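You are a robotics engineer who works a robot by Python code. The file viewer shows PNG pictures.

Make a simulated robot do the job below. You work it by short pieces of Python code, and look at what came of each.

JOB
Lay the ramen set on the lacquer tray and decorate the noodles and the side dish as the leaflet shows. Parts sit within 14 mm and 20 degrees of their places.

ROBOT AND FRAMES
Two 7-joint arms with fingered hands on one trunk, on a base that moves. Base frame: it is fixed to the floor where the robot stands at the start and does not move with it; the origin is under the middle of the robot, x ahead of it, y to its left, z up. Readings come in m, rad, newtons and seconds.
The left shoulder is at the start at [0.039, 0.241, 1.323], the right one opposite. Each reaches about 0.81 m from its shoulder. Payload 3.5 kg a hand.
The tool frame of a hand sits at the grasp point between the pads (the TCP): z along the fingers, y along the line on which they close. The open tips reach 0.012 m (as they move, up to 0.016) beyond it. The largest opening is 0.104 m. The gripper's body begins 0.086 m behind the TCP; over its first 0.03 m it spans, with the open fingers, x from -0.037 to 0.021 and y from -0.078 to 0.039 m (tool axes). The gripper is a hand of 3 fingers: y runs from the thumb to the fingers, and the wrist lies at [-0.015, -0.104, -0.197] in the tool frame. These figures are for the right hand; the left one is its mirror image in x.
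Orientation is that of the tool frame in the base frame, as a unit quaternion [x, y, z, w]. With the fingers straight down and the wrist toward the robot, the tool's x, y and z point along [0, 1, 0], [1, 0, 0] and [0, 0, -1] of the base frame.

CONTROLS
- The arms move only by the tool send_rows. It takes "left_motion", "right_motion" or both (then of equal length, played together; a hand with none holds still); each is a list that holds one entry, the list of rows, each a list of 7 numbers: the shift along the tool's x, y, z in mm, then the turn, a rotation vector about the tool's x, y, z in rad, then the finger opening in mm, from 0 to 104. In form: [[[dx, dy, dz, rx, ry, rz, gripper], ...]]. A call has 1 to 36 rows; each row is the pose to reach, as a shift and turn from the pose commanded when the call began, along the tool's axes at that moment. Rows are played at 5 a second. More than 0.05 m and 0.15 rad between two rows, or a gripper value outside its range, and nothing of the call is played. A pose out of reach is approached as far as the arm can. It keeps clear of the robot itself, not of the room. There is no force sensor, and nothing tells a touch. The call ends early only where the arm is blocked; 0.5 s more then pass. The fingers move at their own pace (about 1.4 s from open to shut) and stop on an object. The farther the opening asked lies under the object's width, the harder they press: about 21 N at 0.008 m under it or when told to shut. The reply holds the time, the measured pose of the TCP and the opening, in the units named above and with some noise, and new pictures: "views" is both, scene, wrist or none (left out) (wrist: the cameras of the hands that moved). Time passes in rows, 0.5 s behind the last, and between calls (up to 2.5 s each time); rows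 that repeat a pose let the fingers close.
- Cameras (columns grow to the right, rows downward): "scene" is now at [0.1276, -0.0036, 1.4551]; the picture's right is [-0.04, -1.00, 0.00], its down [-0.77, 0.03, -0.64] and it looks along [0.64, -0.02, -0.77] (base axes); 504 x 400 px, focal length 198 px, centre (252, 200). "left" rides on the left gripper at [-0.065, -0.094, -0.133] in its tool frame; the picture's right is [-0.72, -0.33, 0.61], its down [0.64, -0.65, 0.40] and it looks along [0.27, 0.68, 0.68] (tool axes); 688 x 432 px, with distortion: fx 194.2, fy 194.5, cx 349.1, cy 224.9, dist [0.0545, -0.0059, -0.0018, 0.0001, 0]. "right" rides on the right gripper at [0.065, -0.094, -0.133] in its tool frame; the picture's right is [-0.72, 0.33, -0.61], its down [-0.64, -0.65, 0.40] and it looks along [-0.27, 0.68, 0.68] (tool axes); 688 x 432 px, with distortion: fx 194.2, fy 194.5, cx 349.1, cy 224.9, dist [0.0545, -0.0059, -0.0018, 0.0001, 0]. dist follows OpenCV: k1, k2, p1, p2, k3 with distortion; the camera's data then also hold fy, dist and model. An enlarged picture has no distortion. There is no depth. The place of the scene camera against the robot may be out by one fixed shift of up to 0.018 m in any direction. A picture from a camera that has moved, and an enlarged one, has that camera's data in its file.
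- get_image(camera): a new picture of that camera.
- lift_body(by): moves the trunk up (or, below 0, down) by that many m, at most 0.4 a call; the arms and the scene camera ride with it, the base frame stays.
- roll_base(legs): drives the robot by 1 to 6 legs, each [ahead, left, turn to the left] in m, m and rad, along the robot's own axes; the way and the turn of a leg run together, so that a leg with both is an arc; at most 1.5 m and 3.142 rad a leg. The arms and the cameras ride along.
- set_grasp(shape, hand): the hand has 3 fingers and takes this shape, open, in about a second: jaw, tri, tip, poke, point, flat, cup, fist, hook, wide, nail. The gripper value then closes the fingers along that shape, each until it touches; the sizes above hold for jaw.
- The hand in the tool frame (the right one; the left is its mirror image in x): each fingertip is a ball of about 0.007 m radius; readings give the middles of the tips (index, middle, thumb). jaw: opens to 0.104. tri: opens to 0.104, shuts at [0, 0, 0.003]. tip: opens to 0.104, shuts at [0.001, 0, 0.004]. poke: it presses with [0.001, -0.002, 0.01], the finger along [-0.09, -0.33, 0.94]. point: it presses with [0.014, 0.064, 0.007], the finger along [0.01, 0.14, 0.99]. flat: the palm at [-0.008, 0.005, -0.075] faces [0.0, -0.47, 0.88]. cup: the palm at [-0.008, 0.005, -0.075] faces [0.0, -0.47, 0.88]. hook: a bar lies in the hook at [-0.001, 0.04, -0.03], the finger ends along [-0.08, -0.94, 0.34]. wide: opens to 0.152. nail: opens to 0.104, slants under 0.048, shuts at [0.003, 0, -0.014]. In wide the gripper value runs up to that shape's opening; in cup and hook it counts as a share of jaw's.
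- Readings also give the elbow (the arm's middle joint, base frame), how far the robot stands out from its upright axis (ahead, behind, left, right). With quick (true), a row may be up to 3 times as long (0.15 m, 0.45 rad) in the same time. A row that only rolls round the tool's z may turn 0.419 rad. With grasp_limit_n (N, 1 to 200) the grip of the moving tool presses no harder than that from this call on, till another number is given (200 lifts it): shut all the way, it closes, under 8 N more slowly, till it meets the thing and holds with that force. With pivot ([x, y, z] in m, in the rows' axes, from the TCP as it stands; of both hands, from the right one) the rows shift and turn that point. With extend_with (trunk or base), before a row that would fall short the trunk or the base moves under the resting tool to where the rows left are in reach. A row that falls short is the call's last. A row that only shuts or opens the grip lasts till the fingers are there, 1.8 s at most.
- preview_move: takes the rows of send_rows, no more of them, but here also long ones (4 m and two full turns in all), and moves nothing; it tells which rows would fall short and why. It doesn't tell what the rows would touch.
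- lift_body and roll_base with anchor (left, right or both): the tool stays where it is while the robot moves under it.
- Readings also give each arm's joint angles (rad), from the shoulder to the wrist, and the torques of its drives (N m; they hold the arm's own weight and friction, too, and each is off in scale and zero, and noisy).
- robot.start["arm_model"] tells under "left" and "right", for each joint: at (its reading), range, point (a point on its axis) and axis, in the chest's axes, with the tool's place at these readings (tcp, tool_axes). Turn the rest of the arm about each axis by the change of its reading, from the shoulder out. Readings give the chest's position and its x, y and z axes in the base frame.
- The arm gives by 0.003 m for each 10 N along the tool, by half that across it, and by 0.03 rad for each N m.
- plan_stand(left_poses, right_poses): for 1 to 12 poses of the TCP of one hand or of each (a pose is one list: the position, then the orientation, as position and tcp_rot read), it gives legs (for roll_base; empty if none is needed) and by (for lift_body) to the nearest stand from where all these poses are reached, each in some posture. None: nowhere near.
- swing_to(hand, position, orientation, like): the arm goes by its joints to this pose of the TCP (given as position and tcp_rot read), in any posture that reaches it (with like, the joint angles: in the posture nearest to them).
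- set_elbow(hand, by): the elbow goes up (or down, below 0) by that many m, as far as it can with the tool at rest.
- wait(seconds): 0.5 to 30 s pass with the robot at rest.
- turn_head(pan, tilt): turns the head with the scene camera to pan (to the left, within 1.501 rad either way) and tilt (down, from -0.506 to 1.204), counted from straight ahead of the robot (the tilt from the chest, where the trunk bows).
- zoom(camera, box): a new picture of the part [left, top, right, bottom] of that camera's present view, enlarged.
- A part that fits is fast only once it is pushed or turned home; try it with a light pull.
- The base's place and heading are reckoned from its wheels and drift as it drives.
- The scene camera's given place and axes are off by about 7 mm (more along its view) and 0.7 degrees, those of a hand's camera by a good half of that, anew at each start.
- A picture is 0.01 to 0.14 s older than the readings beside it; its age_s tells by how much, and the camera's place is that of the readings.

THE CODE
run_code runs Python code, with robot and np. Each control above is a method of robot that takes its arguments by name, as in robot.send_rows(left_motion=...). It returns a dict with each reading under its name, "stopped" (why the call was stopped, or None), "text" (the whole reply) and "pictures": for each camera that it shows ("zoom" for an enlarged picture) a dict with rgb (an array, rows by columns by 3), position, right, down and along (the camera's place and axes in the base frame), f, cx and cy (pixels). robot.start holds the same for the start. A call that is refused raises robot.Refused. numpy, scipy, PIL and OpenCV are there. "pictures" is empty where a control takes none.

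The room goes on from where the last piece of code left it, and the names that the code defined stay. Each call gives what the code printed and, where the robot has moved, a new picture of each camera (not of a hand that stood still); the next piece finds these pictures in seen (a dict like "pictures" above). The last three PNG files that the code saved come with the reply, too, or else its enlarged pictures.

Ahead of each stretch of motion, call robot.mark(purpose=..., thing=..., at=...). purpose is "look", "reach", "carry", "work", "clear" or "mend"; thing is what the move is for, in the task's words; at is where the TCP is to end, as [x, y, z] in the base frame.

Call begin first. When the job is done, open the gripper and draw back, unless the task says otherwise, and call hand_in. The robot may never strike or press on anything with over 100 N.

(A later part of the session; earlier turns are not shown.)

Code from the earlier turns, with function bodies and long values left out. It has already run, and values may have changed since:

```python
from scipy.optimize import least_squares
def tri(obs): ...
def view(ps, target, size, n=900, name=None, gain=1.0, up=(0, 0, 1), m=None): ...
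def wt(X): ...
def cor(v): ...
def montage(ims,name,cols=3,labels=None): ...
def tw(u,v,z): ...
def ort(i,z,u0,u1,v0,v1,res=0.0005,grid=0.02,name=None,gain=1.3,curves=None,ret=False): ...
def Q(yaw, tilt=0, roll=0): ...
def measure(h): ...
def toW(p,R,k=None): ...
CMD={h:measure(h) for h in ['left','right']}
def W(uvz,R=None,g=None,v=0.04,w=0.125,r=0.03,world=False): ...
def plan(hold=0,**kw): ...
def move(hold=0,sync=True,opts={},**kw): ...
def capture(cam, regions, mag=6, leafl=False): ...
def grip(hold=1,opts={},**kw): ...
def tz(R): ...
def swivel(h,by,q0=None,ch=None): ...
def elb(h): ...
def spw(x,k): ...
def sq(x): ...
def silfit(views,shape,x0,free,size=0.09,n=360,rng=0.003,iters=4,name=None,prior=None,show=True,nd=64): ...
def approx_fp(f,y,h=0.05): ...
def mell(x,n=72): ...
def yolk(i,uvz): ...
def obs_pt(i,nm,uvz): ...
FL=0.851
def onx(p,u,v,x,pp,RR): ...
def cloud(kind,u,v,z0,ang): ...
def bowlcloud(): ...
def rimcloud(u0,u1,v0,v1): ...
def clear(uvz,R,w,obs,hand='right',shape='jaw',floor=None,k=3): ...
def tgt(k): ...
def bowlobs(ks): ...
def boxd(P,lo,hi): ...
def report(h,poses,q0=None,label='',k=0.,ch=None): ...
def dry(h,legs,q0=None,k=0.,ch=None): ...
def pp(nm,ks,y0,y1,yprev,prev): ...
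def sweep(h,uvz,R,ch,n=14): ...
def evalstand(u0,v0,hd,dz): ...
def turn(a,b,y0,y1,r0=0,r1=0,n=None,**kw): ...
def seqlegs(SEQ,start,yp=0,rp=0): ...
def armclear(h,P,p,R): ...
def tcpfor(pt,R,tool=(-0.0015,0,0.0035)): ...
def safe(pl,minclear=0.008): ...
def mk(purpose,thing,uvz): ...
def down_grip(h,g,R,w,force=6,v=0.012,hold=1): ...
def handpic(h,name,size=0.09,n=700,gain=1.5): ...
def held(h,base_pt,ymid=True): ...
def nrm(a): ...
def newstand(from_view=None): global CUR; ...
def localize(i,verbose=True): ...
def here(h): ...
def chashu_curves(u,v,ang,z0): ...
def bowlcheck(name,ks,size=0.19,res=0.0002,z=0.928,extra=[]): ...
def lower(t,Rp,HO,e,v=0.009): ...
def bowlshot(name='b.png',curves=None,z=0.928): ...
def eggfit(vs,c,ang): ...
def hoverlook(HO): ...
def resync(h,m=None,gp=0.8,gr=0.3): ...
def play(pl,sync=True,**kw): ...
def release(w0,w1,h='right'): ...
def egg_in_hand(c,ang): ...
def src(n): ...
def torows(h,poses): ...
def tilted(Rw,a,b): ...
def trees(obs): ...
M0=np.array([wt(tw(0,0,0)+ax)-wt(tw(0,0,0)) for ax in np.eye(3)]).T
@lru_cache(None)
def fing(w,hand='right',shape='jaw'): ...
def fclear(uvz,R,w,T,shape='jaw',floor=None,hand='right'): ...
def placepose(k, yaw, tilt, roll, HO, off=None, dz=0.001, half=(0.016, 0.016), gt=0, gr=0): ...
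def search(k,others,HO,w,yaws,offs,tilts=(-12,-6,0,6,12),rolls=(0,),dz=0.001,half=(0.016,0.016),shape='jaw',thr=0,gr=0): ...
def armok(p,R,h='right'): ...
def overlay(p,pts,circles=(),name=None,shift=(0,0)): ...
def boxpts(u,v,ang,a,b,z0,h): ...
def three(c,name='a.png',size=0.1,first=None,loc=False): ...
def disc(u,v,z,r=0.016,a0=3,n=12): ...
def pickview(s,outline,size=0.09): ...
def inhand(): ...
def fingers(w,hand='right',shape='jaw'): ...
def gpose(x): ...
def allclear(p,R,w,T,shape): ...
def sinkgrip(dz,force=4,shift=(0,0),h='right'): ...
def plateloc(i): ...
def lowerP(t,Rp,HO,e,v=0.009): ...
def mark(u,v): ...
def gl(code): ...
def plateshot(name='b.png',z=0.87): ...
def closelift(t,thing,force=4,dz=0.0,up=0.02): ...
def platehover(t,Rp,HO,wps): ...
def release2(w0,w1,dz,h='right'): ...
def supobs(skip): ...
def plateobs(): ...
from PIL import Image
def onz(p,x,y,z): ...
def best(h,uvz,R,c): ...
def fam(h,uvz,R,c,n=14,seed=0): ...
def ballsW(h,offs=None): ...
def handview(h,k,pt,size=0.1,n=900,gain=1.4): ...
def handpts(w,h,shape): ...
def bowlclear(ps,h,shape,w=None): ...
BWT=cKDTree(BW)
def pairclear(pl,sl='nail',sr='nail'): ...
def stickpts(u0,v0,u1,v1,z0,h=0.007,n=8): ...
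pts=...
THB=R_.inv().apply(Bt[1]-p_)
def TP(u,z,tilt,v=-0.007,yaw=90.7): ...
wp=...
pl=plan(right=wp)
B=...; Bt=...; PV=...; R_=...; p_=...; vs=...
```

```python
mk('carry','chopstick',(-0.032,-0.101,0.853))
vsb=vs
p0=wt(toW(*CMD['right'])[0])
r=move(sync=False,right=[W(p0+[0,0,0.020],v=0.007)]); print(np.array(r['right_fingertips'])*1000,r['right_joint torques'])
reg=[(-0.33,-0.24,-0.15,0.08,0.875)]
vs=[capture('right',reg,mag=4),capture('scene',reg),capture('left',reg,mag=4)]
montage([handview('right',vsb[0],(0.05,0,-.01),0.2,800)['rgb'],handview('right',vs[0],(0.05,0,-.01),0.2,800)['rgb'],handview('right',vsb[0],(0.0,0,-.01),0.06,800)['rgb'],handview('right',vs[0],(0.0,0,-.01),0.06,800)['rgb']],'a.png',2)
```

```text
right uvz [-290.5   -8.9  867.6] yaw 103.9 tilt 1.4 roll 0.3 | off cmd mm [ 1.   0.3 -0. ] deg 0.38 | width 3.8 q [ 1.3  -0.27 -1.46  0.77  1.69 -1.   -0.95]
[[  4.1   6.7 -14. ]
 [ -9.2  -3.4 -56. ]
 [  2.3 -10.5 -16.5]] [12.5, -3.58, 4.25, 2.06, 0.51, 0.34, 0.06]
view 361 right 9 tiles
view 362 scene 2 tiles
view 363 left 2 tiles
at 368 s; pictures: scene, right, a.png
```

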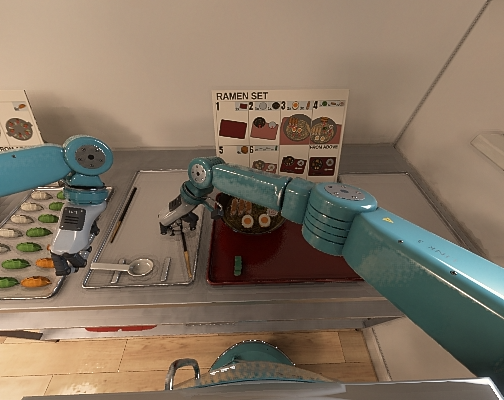

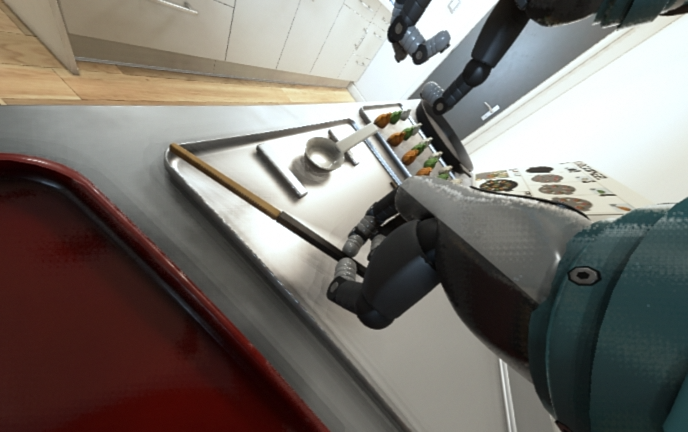

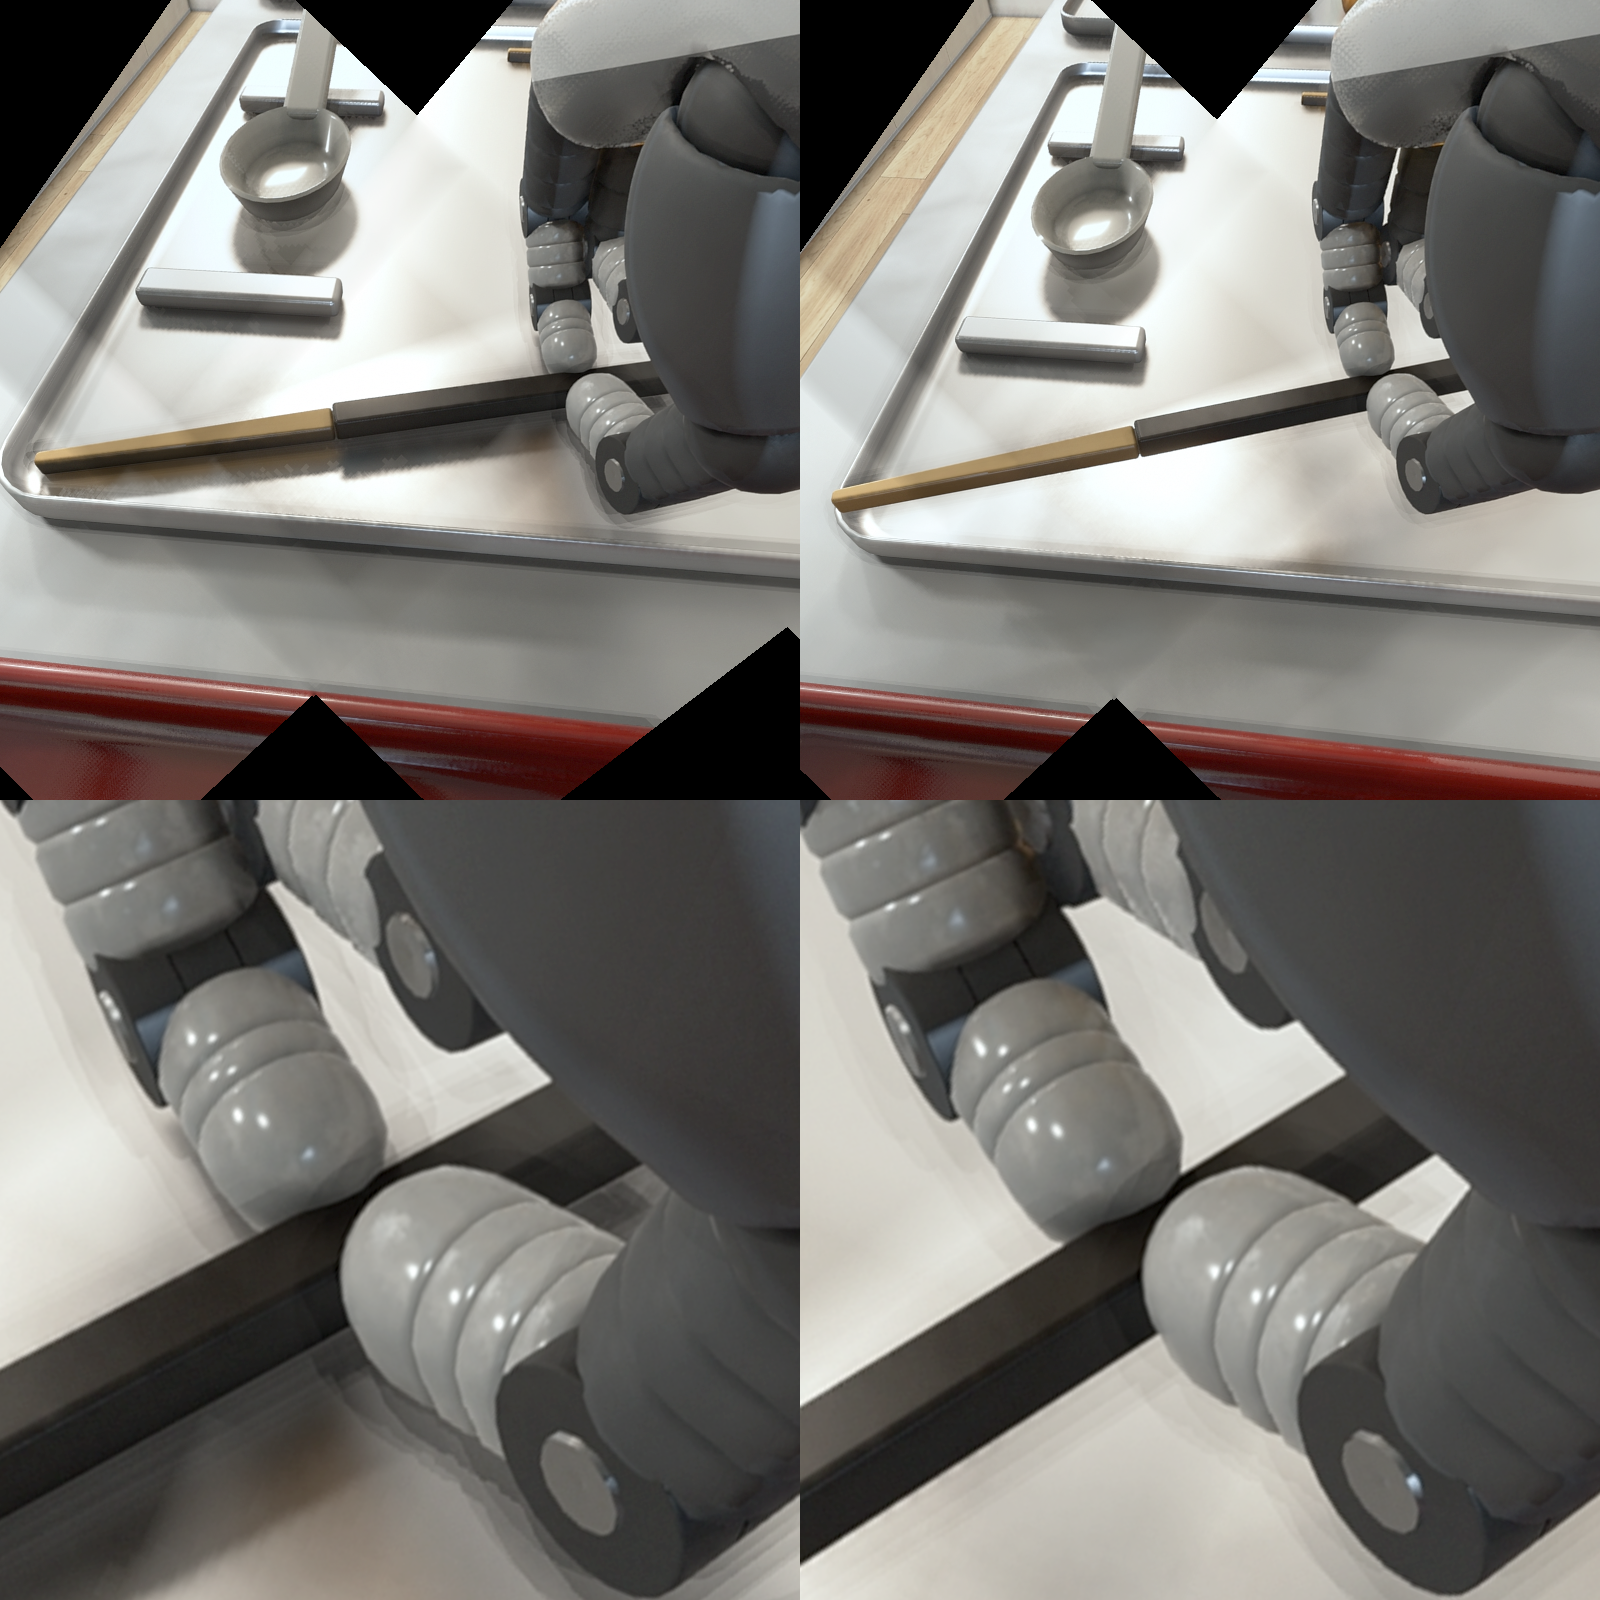

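```python
vs=[capture('right',reg,mag=4),capture('scene',reg),capture('left',reg,mag=4)]
PV=[view(cor(k),tw(-0.265,-0.105,0.866),0.11,700,None,1.4) for k in vs]
montage([p['rgb'] for p in PV],'a.png',3)
montage([handview('right',361,(0.05,0,-.01),0.2,800)['rgb'],handview('right',vs[0],(0.05,0,-.01),0.2,800)['rgb']],'b.png',2)
```

```text
view 364 right 9 tiles
view 365 scene 2 tiles
view 366 left 2 tiles
at 368 s; pictures: b.png
```

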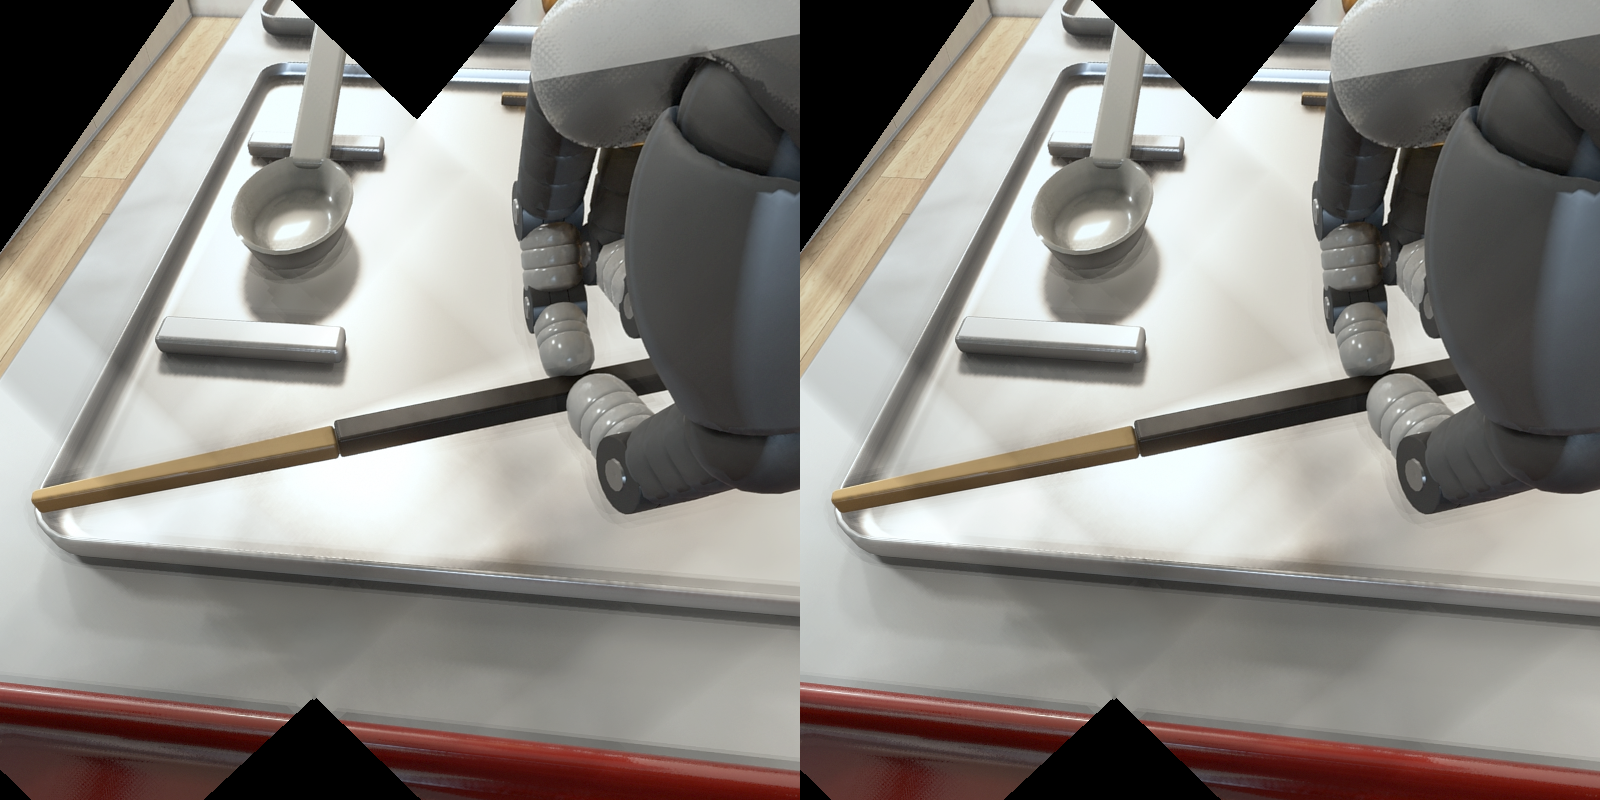

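```python
montage([p['rgb'] for p in PV],'c.png',3)
```

```text
at 368 s; pictures: none, as the robot has not moved
```

```python
import os; print(os.getcwd(),[ (f,os.path.getsize(f)) for f in os.listdir('.') if f.endswith('.png')])
Image.fromarray(np.hstack([p['rgb'] for p in PV])).resize((1800,600)).save('c.png')
```

```text
/workdir/runs/start0 [('lf_l2.png', 973679), ('o_scene.png', 1452019), ('a.png', 1452825), ('lf_r.png', 1382674), ('lf_r2.png', 996969), ('o_left.png', 1350331), ('c.png', 1452825), ('l_leaf.png', 954680), ('r_leaf.png', 989464), ('l_tray.png', 1147049), ('x.png', 332), ('o_right.png', 959684), ('b.png', 1385184)]
at 368 s; pictures: c.png
```

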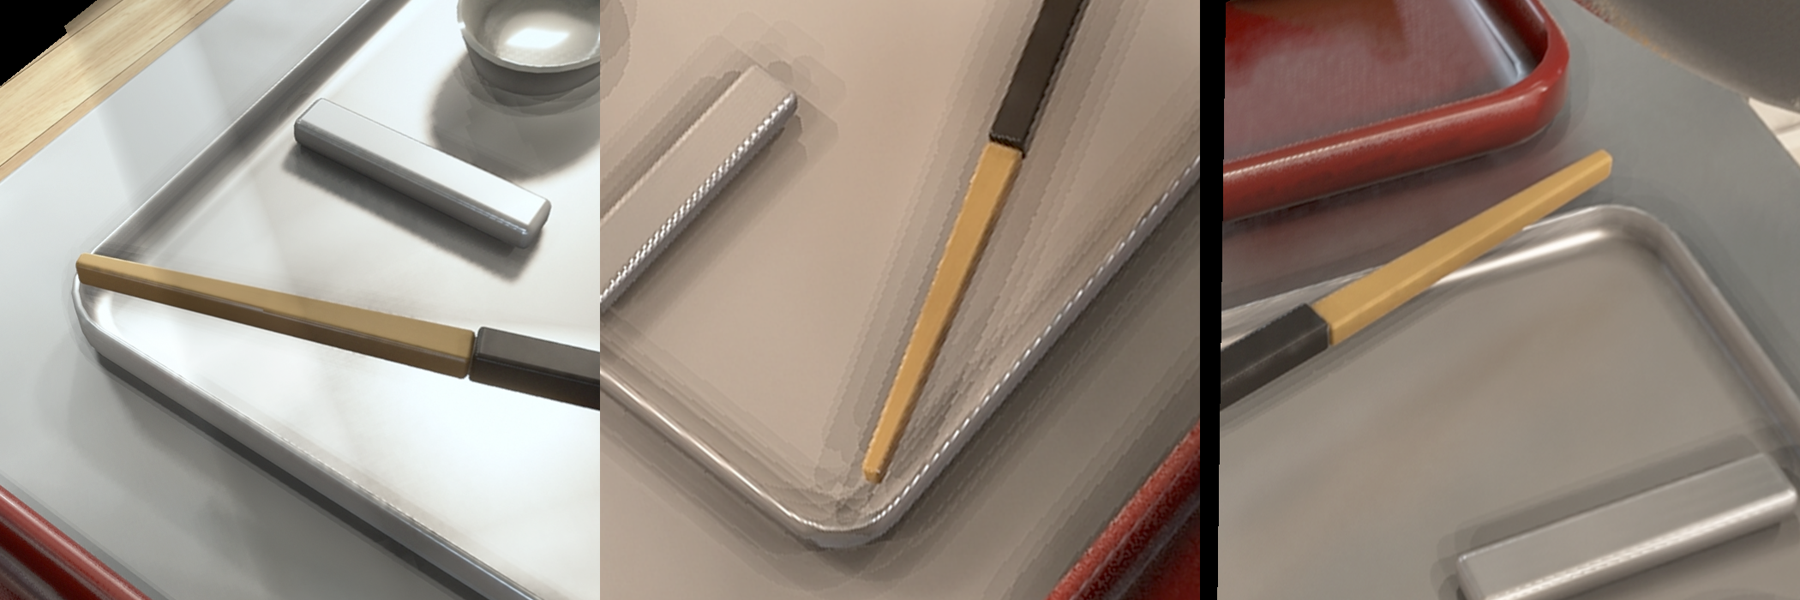

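```python
s_=700/600
def tri3(pp): 
    X,e=tri([(p,a[0]*s_,a[1]*s_) for p,a in zip(PV,pp)]); return X,e
Xt,e=tri3([(80,268),(273,477),(407,163)]); print(wt(Xt).round(4),e)
Xj,e=tri3([(476,353),(407,147),(124,324)]); print(wt(Xj).round(4),e)
p_,R_=toW(*measure('right')); TT=R_.inv().apply(Xt-p_); TJ=R_.inv().apply(Xj-p_); d_=(TT-TJ)/np.linalg.norm(TT-TJ)
print(TT*1000,TJ*1000,np.linalg.norm(TT-TJ),d_,np.degrees(np.arcsin(d_[1:])),'at pinch',(TJ-d_*(TJ[0]-0.003)/d_[0])*1000)
```

```text
[-0.2438 -0.1372  0.8726] [0.0009, 0.0004, 0.0012]
[-0.2672 -0.0712  0.8748] [0.0, 0.0002, 0.0002]
[135.833  -14.3397  -4.5842] [66.1345 -7.4482 -7.0345] 0.07008125074601938 [ 0.9945 -0.0983  0.035 ] [-5.6434  2.0037] at pinch [ 3.     -1.2057 -9.254 ]
at 368 s; pictures: none, as the robot has not moved
```

```python
rreg=[(-0.16,-0.10,-0.14,-0.07,0.86)]
kr=[capture('scene',rreg),capture('right',rreg,mag=4)]; kr=[k for k in kr if k is not None]
Image.fromarray(np.hstack([ort(k,0.866,-0.16,-0.10,-0.145,-0.07,res=0.00012,grid=0.005,gain=1.8) for k in kr])).save('b.png')
GP=TJ-d_*(TJ[0]-0.003)/d_[0]; DS=d_.copy(); LT=np.linalg.norm(TT-GP); print(GP,LT)
def stickW(p,R): return wt(p+R.apply(GP+np.linspace(LT-0.21,LT,22)[:,None]*DS))
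def Rfor(dirv,tilt,h='right',x0=(0,0)):
    f=lambda x:(Q(x[0],tilt,x[1]).apply(DS)@M0.T-dirv)
    s=least_squares(f,x0); return s.x
sl=np.radians(3.2); yr=Rfor(np.array([-np.cos(sl),0,np.sin(sl)]),3.0); print(yr)
RC2=Q(yr[0],3.0,yr[1]); PC2=tcpfor((-0.170+LT*np.cos(sl),-0.1012,0.8565+(0.21-LT)*np.sin(sl)),RC2,GP); print(PC2,stickW(tw(*PC2),RC2)[[0,-1]])
pl=plan(right=[W((-0.285,-0.03,0.892),Q(95,1,2),v=0.02,r=0.015),W((-0.235,-0.125,0.895),Q(50,2,4),v=0.03,r=0.06),W((-0.07,-0.135,0.895),Q(0,3,5),v=0.032,r=0.04),W(PC2+[0,-0.002,0.03],RC2,v=0.02,r=0.012),W(PC2+[0,0,0.011],v=0.01)])
print(bowlclear(pl['right'],'right','nail',7)); print([int(1000*BWT.query(stickW(p,R))[0].min()) for p,R,g in pl['right']]); print([int(1000*stickW(p,R)[:,2].min()) for p,R,g in pl['right']])
print(bowlclear([(tw(*PC2),RC2,16)],'right','nail')); safe(pl); report('right',pl['right'],k=0.3)
```

```text
view 367 scene 1 tiles
view 368 right 1 tiles
[ 0.003  -0.0012 -0.0093] 0.1335624523152421
[-5.8287  5.5307]
[-0.0344 -0.0997  0.8513] [[ 0.0397 -0.1012  0.8565]
 [-0.17   -0.1012  0.8682]]
[40. 45. 46. 46. 50. 57. 66. 75. 77. 70. 55. 39. 28. 21. 21. 21. 15.  9.  7.  8.  9.]
[121, 114, 104, 90, 77, 66, 57, 50, 44, 39, 36, 38, 47, 60, 73, 77, 71, 61, 55, 58, 60]
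[880, 896, 901, 901, 901, 901, 901, 901, 901, 901, 901, 901, 901, 901, 901, 899, 895, 890, 881, 872, 867]
[11.]
right      n=21 clear 0.044 table8 | margin 0.06 j6 | err 0.000 | end [ 1.    0.49 -1.63  2.32  0.15 -1.81  1.8 ] elbow [ 0.26 -0.17  1.03]
right hand would fall short: row 13, 14, 15, 16, 17, 18, 19, 20 (row 13: the arm would meet the robot's body; short by 0.01 m and 0.052 rad; another posture of the arm reaches the last pose; with extend_with the robot looks for a place from which the rows are in reach)
NOT PLAYED
           n=21 clear 0.044 table8 | margin 0.11 j6 | err 0.000 | end [ 1.35  0.42 -1.95  2.32  0.34 -1.73  2.14] elbow [ 0.25 -0.12  1.11]
at 368 s; pictures: scene, b.png
```

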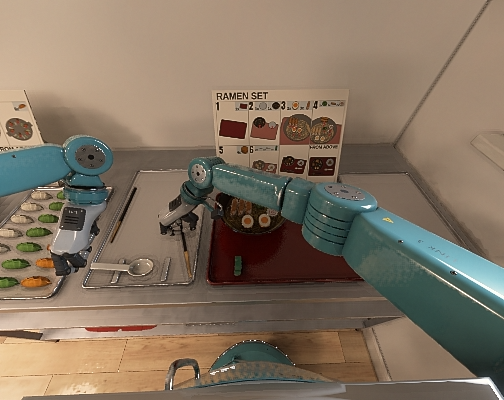

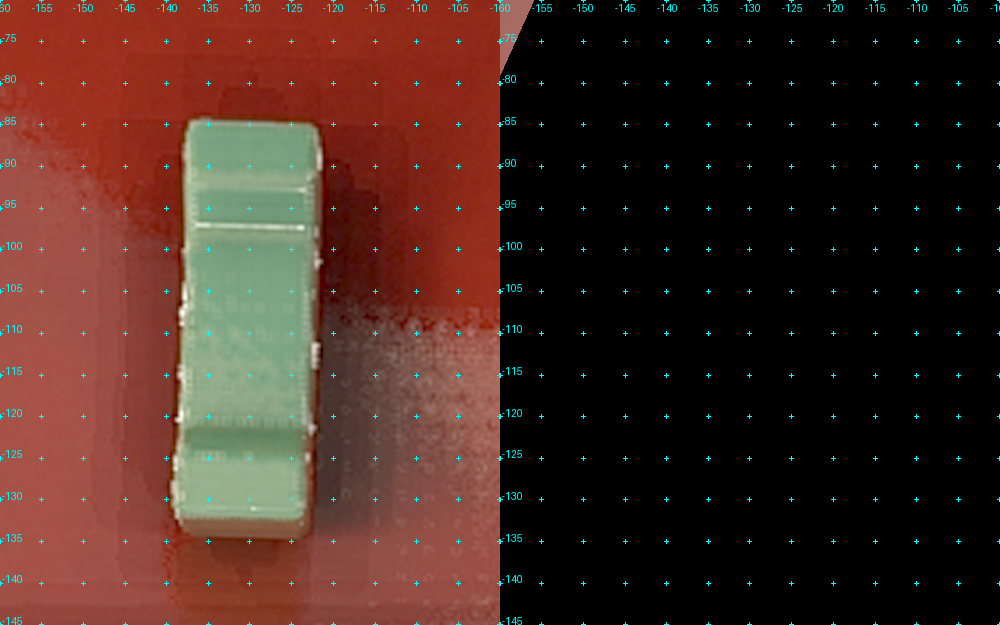

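```python
def tryp(wps,h='right',shape='nail',w=7,stick=True):
    pl=plan(**{h:wps}); ps=pl[h]
    print('bowl',bowlclear(ps,h,shape,w).min(),'stick-bowl',min(int(1000*BWT.query(stickW(p,R))[0].min()) for p,R,g in ps) if stick else '', 'minv',min(stickW(p,R)[:,1].min() for p,R,g in ps).round(3) if stick else '')
    report(h,ps,k=0.); st=int(np.ceil(len(ps)/36))
    print(robot.preview_move(**{h+'_motion':[torows(h,ps[::-1][::st][::-1])]})['text'].split('\n')[0]); return pl
tail=[W(PC2+[0.002,-0.006,0.028],RC2,v=0.025,r=0.012),W(PC2+[0,0,0.011],v=0.01)]
plA=tryp([W((-0.285,-0.03,0.892),Q(98,1,2),v=0.02,r=0.015),W((-0.225,-0.13,0.895),Q(72,2,4),v=0.03,r=0.06),W((-0.06,-0.135,0.895),Q(45,3,5),v=0.032,r=0.04),W((-0.025,-0.12,0.893),Q(15,3,5),v=0.032,r=0.02)]+tail)
plB=tryp([W((-0.285,-0.01,0.975),Q(98,1,2),v=0.025,r=0.03),W((-0.02,-0.07,0.975),Q(30,3,5),v=0.035,r=0.05),W((-0.02,-0.115,0.95),Q(5,3,5),v=0.025,r=0.03)]+tail)
```

```text
bowl 9.0 stick-bowl 18 minv -0.259
           n=21 clear 0.044 table8 | margin 0.02 j4 | err 0.000 | end [ 0.89  0.49 -1.53  2.32  0.09 -1.82  1.7 ] elbow [ 0.26 -0.19  1.01]
every row is in reach
bowl 9.0 stick-bowl 42 minv -0.168
           n=23 clear 0.044 table8 | margin 0.00 j4 | err 0.019 | end [ 1.1   0.48 -1.73  2.32  0.21 -1.79  1.9 ] elbow [ 0.26 -0.16  1.05]
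right hand would fall short: row 16, 17, 18, 19 (row 16: joint 4 at its end (1 is at the shoulder); short by 0.005 m and 0.035 rad; another posture of the arm reaches the last pose; with extend_with the robot looks for a place from which the rows are in reach)
at 368 s; pictures: scene
```

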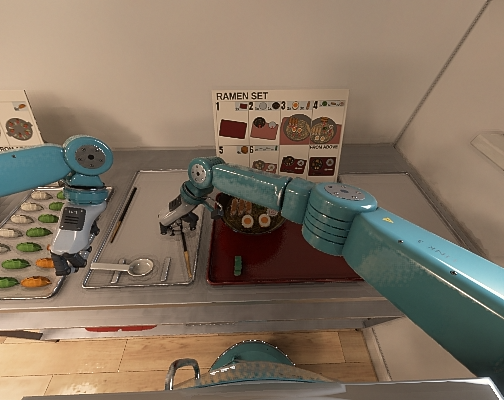

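```python
tail=[W(PC2+[-0.001,-0.005,0.026],RC2,v=0.025,r=0.012),W(PC2+[0,0,0.011],v=0.01)]
pl=tryp([W((-0.285,-0.03,0.890),Q(98,1,2),v=0.02,r=0.015),W((-0.225,-0.13,0.890),Q(72,2,3),v=0.03,r=0.06),W((-0.085,-0.133,0.888),Q(44,3,3),v=0.03,r=0.04),W((-0.048,-0.118,0.885),Q(14,3,4),v=0.03,w=0.11,r=0.02)]+tail)
print([int(1000*stickW(p,R)[:,2].min()) for p,R,g in pl['right']])
mk('carry','chopstick',PC2)
if bowlclear(pl['right'],'right','nail',7).min()>=7 and safe(pl):
    r=play(pl); print(r['stopped'],np.array(r['right_fingertips'])*1000,r['right_joint torques'],r['right_elbow'])
    reg=[(-0.18,0.05,-0.135,-0.07,0.872)]
    vs=[capture('right',reg,mag=4),capture('scene',reg),capture('left',reg,mag=5)]; vs=[k for k in vs if k is not None]
    p_,R_=toW(*measure('right')); SW=stickW(p_,R_); print(SW[[0,-1]])
    PV=[view(cor(k),tw(-0.13,-0.102,0.872),0.11,600,None,1.5) for k in vs]
    montage([overlay(p,[tw(*s) for s in SW]) for p in PV],'a.png',3)
```

```text
bowl 9.0 stick-bowl 22 minv -0.258
           n=20 clear 0.044 table8 | margin 0.09 j4 | err 0.000 | end [ 0.89  0.49 -1.53  2.32  0.09 -1.82  1.69] elbow [ 0.26 -0.19  1.01]
right hand would fall short: row 12, 13 (row 12: the arm would meet the robot's body; short by 0.005 m and 0.07 rad; another posture of the arm reaches the last pose; with extend_with the robot looks for a place from which the rows are in reach)
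[880, 896, 899, 898, 898, 898, 897, 897, 897, 896, 895, 894, 894, 893, 891, 889, 885, 881, 872, 867]
right      n=20 clear 0.044 table8 | margin 0.09 j4 | err 0.000 | end [ 0.89  0.49 -1.53  2.32  0.09 -1.82  1.69] elbow [ 0.26 -0.19  1.01]
right hand would fall short: row 12, 13 (row 12: the arm would meet the robot's body; short by 0.005 m and 0.07 rad; another posture of the arm reaches the last pose; with extend_with the robot looks for a place from which the rows are in reach)
NOT PLAYED
at 368 s; pictures: scene
```

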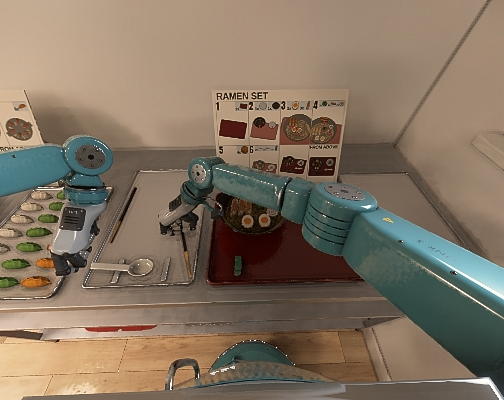

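```python
pl=tryp([W((-0.285,-0.03,0.890),Q(98,1,2),v=0.02,r=0.015),W((-0.225,-0.128,0.890),Q(76,2,3),v=0.03,r=0.06),W((-0.075,-0.124,0.888),Q(48,3,3),v=0.03,r=0.04),W((-0.040,-0.112,0.885),Q(16,3,4),v=0.03,w=0.11,r=0.02)]+tail)
if bowlclear(pl['right'],'right','nail',7).min()>=7 and min(BWT.query(stickW(p,R))[0].min() for p,R,g in pl['right'])>0.012 and safe(pl):
    r=play(pl); print(r['stopped'],np.array(r['right_fingertips'])*1000,r['right_joint torques'],r['right_elbow'])
    reg=[(-0.18,0.05,-0.135,-0.07,0.872)]
    vs=[capture('right',reg,mag=4),capture('scene',reg),capture('left',reg,mag=5)]; vs=[k for k in vs if k is not None]
    p_,R_=toW(*measure('right')); SW=stickW(p_,R_); print(SW[[0,-1]])
    PV=[view(cor(k),tw(-0.13,-0.102,0.872),0.11,600,None,1.5) for k in vs]
    montage([overlay(p,[tw(*s) for s in SW]) for p in PV],'a.png',3)
```

```text
bowl 9.0 stick-bowl 14 minv -0.257
           n=21 clear 0.043 bowl8 | margin 0.09 j4 | err 0.000 | end [ 0.87  0.49 -1.51  2.32  0.08 -1.83  1.68] elbow [ 0.26 -0.2   1.01]
every row is in reach
right      n=21 clear 0.043 bowl8 | margin 0.09 j4 | err 0.000 | end [ 0.87  0.49 -1.51  2.32  0.08 -1.83  1.68] elbow [ 0.26 -0.2   1.01]
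right uvz [-35.3 -98.5 863. ] yaw -5.8 tilt 2.8 roll 5.3 | off cmd mm [-0.9  1.2  0.7] deg 0.30 | width 3.9 q [ 0.86  0.49 -1.49  2.32  0.08 -1.83  1.66]
None [[  4.1   6.7 -14. ]
 [ -9.4  -2.3 -56.5]
 [  2.5 -11.4 -15.5]] [7.59, -0.22, 4.24, 3.24, -0.52, 0.07, -0.01] [0.4971, -0.4262, 1.0105]
view 369 right 7 tiles
view 370 scene 2 tiles
view 371 left 1 tiles
[[ 0.0387 -0.0999  0.8685]
 [-0.171  -0.1001  0.8794]]
at 374 s; pictures: scene, right, a.png
```

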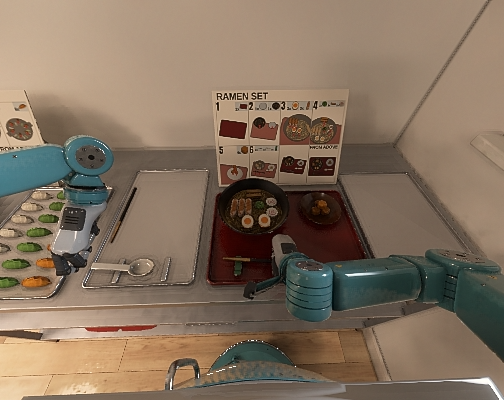

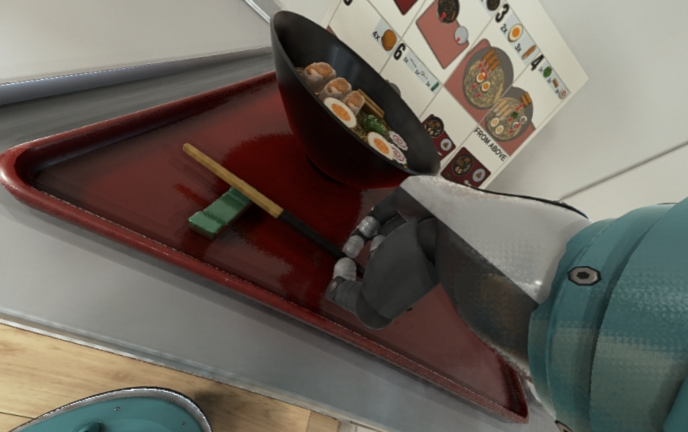

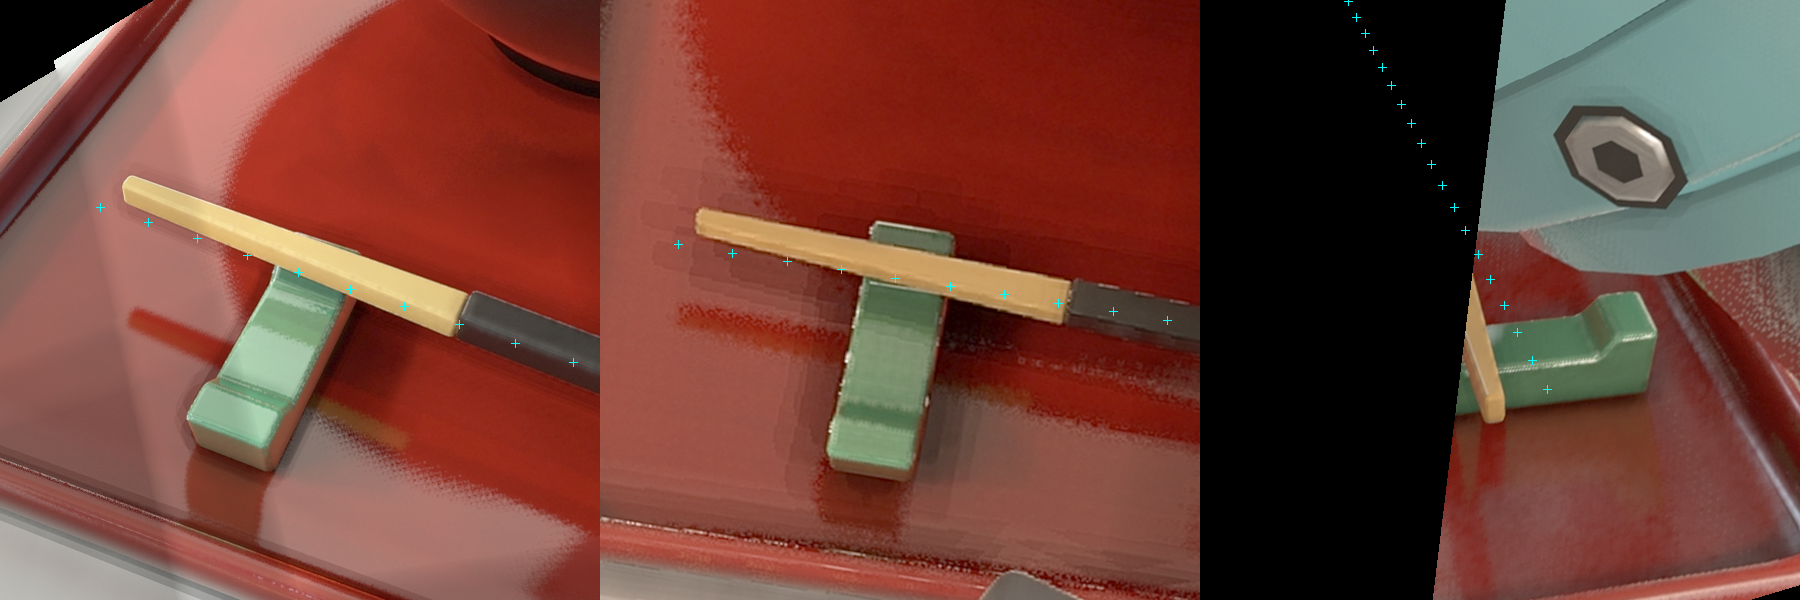

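```python
Xt,e=tri([(p,*a) for p,a in zip(PV,[(127,191),(100,221),(294,412)])]); print(wt(Xt).round(4),e)
Xj,e=tri([(p,*a) for p,a in zip(PV,[(462,314),(467,302)])]); print(wt(Xj).round(4),e)
TT=R_.inv().apply(Xt-p_); TJ=R_.inv().apply(Xj-p_); d_=(TT-TJ)/np.linalg.norm(TT-TJ)
print(TT*1000,TJ*1000,np.linalg.norm(TT-TJ),np.degrees(np.arcsin(d_[1:])),'at pinch',(TJ-d_*(TJ[0]-0.003)/d_[0])*1000)
# rest as the right camera sees it
print([onz(PV[0],*a,0.866).round(4) for a in [(188,416),(266,450)]],[onz(PV[1],*a,0.866).round(4) for a in [(227,459),(311,471),(272,222),(354,233)]])
montage([handview('right',364,(0.0,0,-.01),0.06,600)['rgb'],handview('right',vs[0],(0.0,0,-.01),0.06,600,1.9)['rgb']],'b.png',2)
```

```text
[-0.1694 -0.092   0.8755] [0.0012, 0.0014, 0.0008]
[-0.1003 -0.1021  0.8816] [0.0007, 0.0007]
[134.6969  -6.3672  -0.3632] [ 65.8144  -9.1493 -13.0404] 0.07009461403688283 [ 2.2747 10.4198] at pinch [  3.     -11.6863 -24.6008]
[array([-0.1407, -0.1285,  0.866 ]), array([-0.1256, -0.1298,  0.866 ])] [array([-0.139 , -0.1324,  0.866 ]), array([-0.1235, -0.1324,  0.866 ]), array([-0.1378, -0.0846,  0.866 ]), array([-0.1223, -0.0846,  0.866 ])]
at 374 s; pictures: b.png
```

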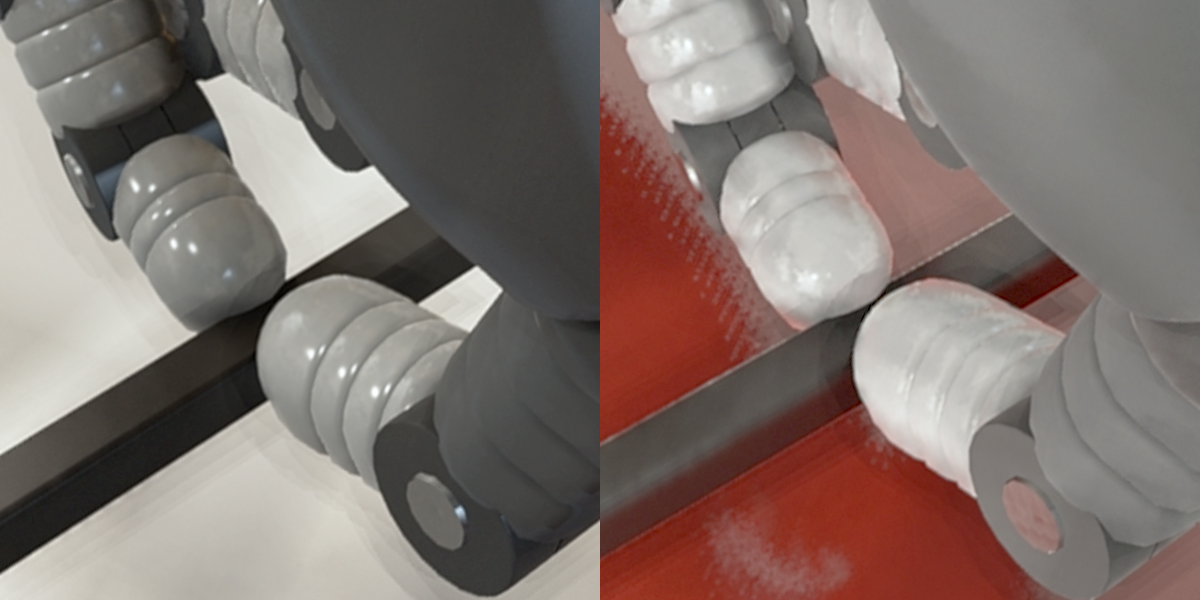

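```python
Xt,e=tri([(PV[1],100,221),(PV[2],294,412)]); t_=wt(Xt); print(t_.round(4),e)
g_=wt(p_+R_.apply(GP)); print('pinch',g_.round(4))
zj=t_[2]+(g_[2]-t_[2])*70/133.5
js=onz(PV[1],467,302,zj); jr=onz(PV[0],462,314,zj); tr=onz(PV[0],127,191,t_[2]); print(js.round(4),jr.round(4),tr.round(4))
print('angle scene',np.degrees(np.arctan2(*(t_-js)[[1,0]])),'right',np.degrees(np.arctan2(*(tr-jr)[[1,0]])), 'pinch v by scene',js[1]+(js[1]-t_[1])*63.5/70,'by right',jr[1]+(jr[1]-tr[1])*63.5/70)
print('left cam rest',[onz(PV[2],*a,z_).round(4) for a,z_ in [((445,392),0.853),((455,326),0.866),((440,293),0.866)]])
```

```text
[-0.1684 -0.0921  0.8743] [0.0006, 0.0006]
pinch [-0.0376 -0.1     0.8725]
[-0.0997 -0.0985  0.8733] [-0.1014 -0.0956  0.8733] [-0.1716 -0.0901  0.8743]
angle scene 174.64909598773053 right 175.51507483102395 pinch v by scene -0.10435865916210547 by right -0.10059514066554458
left cam rest [array([-0.1384, -0.1278,  0.853 ]), array([-0.1363, -0.13  ,  0.866 ]), array([-0.1245, -0.1306,  0.866 ])]
at 374 s; pictures: none, as the robot has not moved
```

```python
a_=np.radians(175.1); pt_=np.radians(0.8); DS=R_.inv().apply(np.array([np.cos(a_)*np.cos(pt_),np.sin(a_)*np.cos(pt_),np.sin(pt_)])@M0); print(DS)
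yr=Rfor(np.array([-np.cos(sl),0,np.sin(sl)]),3.0); print(yr)
RC2=Q(yr[0],3.0,yr[1]); PC2=tcpfor((-0.0345,-0.0988,0.8607),RC2,GP); print(PC2,bowlclear([(tw(*PC2),RC2,w) for w in (7,16)],'right','nail'))
S=handpts(16,'right','nail'); P=wt(tw(*PC2)+RC2.apply(S[:,:3])); print('floor',(P[:,2]-S[:,3]).min(),'rim',(np.hypot(P[:,1]+0.148,P[:,2]-0.859)-0.004-S[:,3]).min())
mk('carry','chopstick',PC2)
pl=plan(right=[W(PC2+[0,0,0.006],RC2,v=0.004,w=0.04,r=0.002),W(PC2,v=0.003)])
if safe(pl):
    r=play(pl,False); print(r['stopped'],np.array(r['right_fingertips'])*1000,r['right_joint torques'])
    vs=[capture('right',reg,mag=4),capture('scene',reg),capture('left',reg,mag=5)]
    p_,R_=toW(*measure('right')); SW=stickW(p_,R_); print(SW[[0,-1]])
    PV=[view(cor(k),tw(-0.13,-0.102,0.865),0.11,600,None,1.5) for k in vs]
    montage([overlay(p,[tw(*s) for s in SW]) for p in PV],'a.png',3)
```

```text
[ 0.9969 -0.0143  0.0776]
[-0.9899  7.6998]
[-0.0327 -0.0971  0.8512] [11. 10.]
floor 0.8555997585132665 rim 0.0019349686735103226
right      n=6 clear 0.033 table8 | margin 0.18 j4 | err 0.000 | end [ 0.86  0.58 -1.51  2.32  0.07 -1.65  1.63] elbow [ 0.29 -0.21  1.02]
right uvz [-32.5 -98.9 853.3] yaw -1.2 tilt 2.9 roll 7.8 | off cmd mm [ 0.2 -1.8  2.1] deg 0.30 | width 4.1 q [ 0.87  0.58 -1.52  2.33  0.07 -1.66  1.65]
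None [[  4.1   6.7 -14. ]
 [ -9.4  -2.3 -56.5]
 [  2.5 -11.4 -15.5]] [6.21, 0.5, 3.43, 2.96, -0.5, 0.09, 0.03]
view 372 right 7 tiles
view 373 scene 2 tiles
view 374 left 1 tiles
[[ 0.042  -0.1009  0.8584]
 [-0.1676 -0.1     0.8704]]
at 375 s; pictures: scene, right, a.png
```

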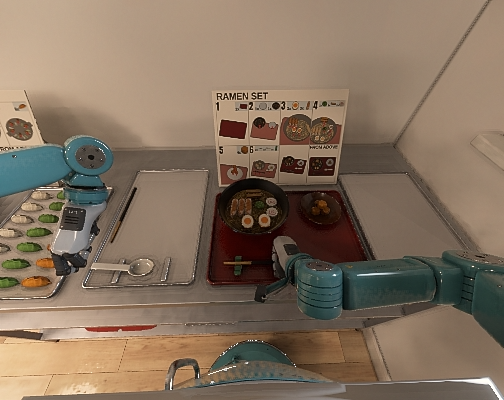

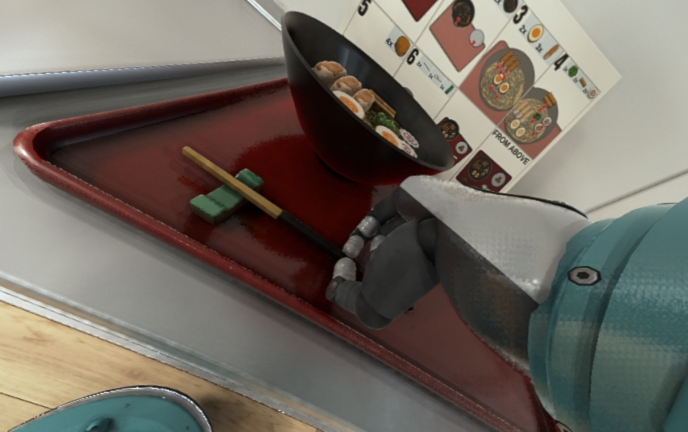

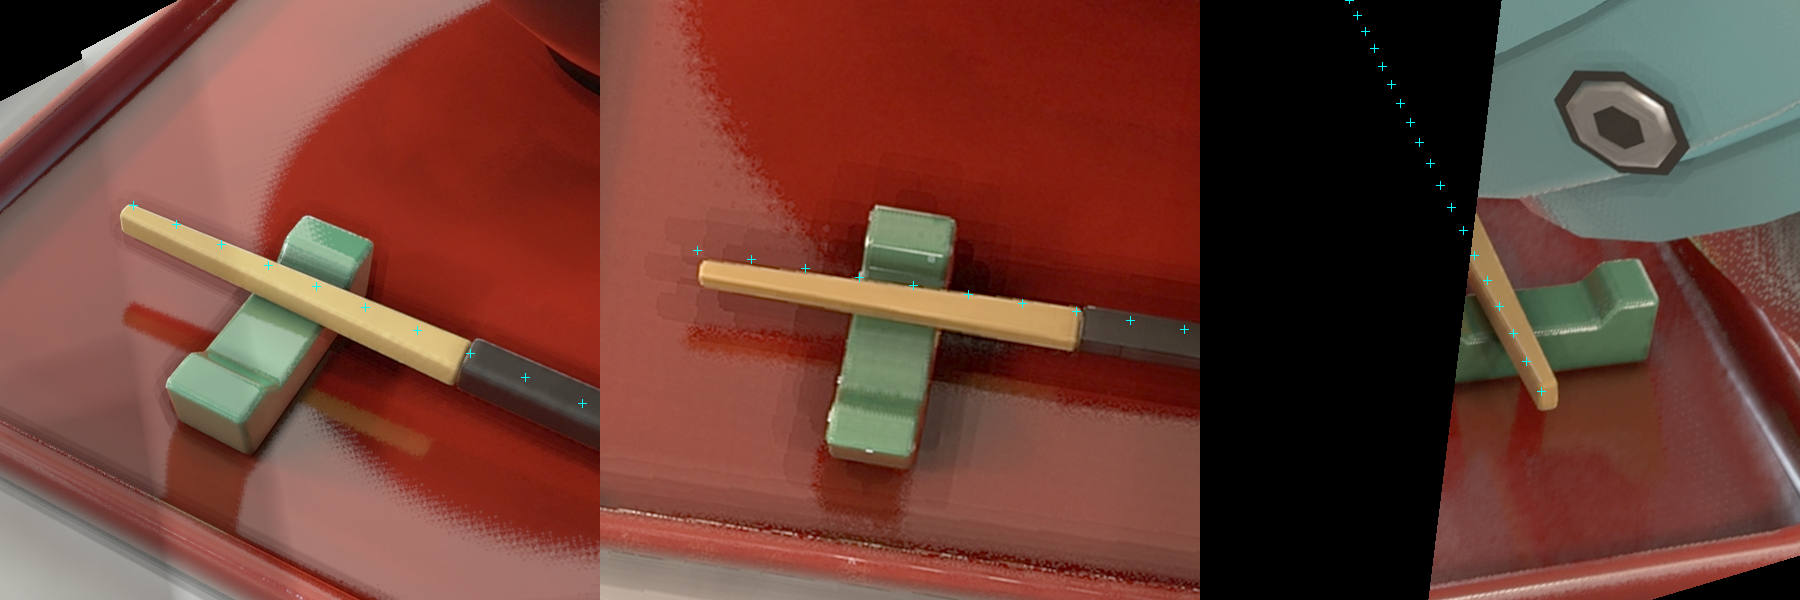

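```python
k=capture('right',[(-0.07,0.0,-0.16,-0.06,0.862)],mag=5)
p=view(cor(k),tw(-0.034,-0.118,0.862),0.085,900,None,2.0)
S=handpts(7,'right','nail'); XW=p_+R_.apply(S[:,:3])
Image.fromarray(overlay(p,[tw(u_,v_,0.863) for u_ in np.arange(-0.08,0.0,0.01) for v_ in (-0.148,)],[(XW[j],S[j,3]) for j in (0,7)])).save('a.png')
Xt,e=tri([(PV[1],103,273),(PV[2],348,398)]); t_=wt(Xt); print(t_.round(4),e,onz(PV[1],479,330,0.8645).round(4))
P=wt(XW); print('floor',(P[:,2]-S[:,3]).min(),'rim',(np.hypot(P[:,1]+0.148,P[:,2]-0.859)-0.004-S[:,3]).min(),bowlclear([(p_,R_,7)],'right','nail'))
```

```text
view 375 right 6 tiles
[-0.1661 -0.1022  0.8673] [0.0007, 0.0007] [-0.0968 -0.1029  0.8645]
floor 0.8579323064101994 rim 0.005542030129302277 [12.]
at 375 s; pictures: a.png
```

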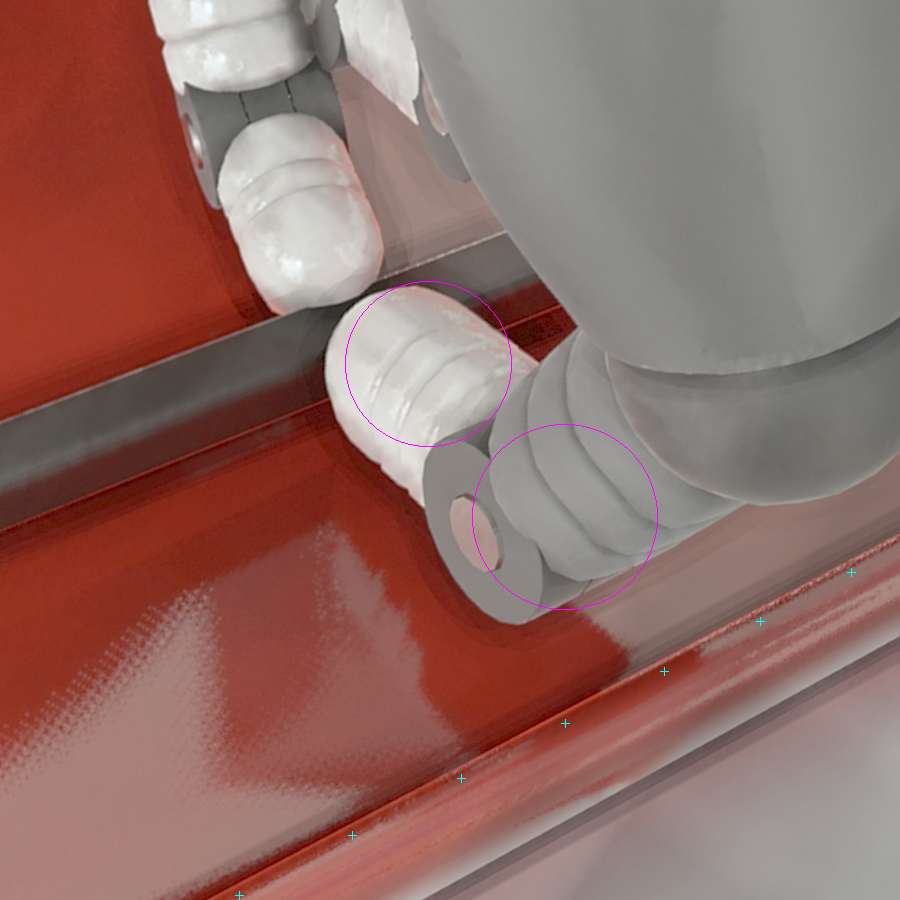

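```python
RPK=np.array([0.28,-0.03,1.0]); mk('clear','chopstick',RPK)
release2(9,17,0.0006,'right')
sreg=[(-0.50,-0.34,-0.135,-0.08,0.875)]
vs=[capture('left',sreg,mag=4),capture('scene',sreg)]
PV=[view(cor(k),tw(-0.435,-0.108,0.872),0.13,800,None,1.3) for k in vs]
montage([p['rgb'] for p in PV],'a.png',2)
k=capture('right',reg,mag=4); Image.fromarray(view(cor(k),tw(-0.09,-0.102,0.865),0.2,1000,None,1.6,m=600)['rgb']).save('b.png')
```

```text
right uvz [-31.1 -98.8 852.2] yaw -1.3 tilt 2.9 roll 7.7 | off cmd mm [ 1.6 -1.7  1.6] deg 0.30 | width 17.4 q [ 0.87  0.58 -1.53  2.32  0.07 -1.66  1.65]
[ 16.5  -4.  -16.4]
view 376 left 2 tiles
view 377 scene 2 tiles
view 378 right 7 tiles
at 377 s; pictures: scene, right, a.png, b.png
```

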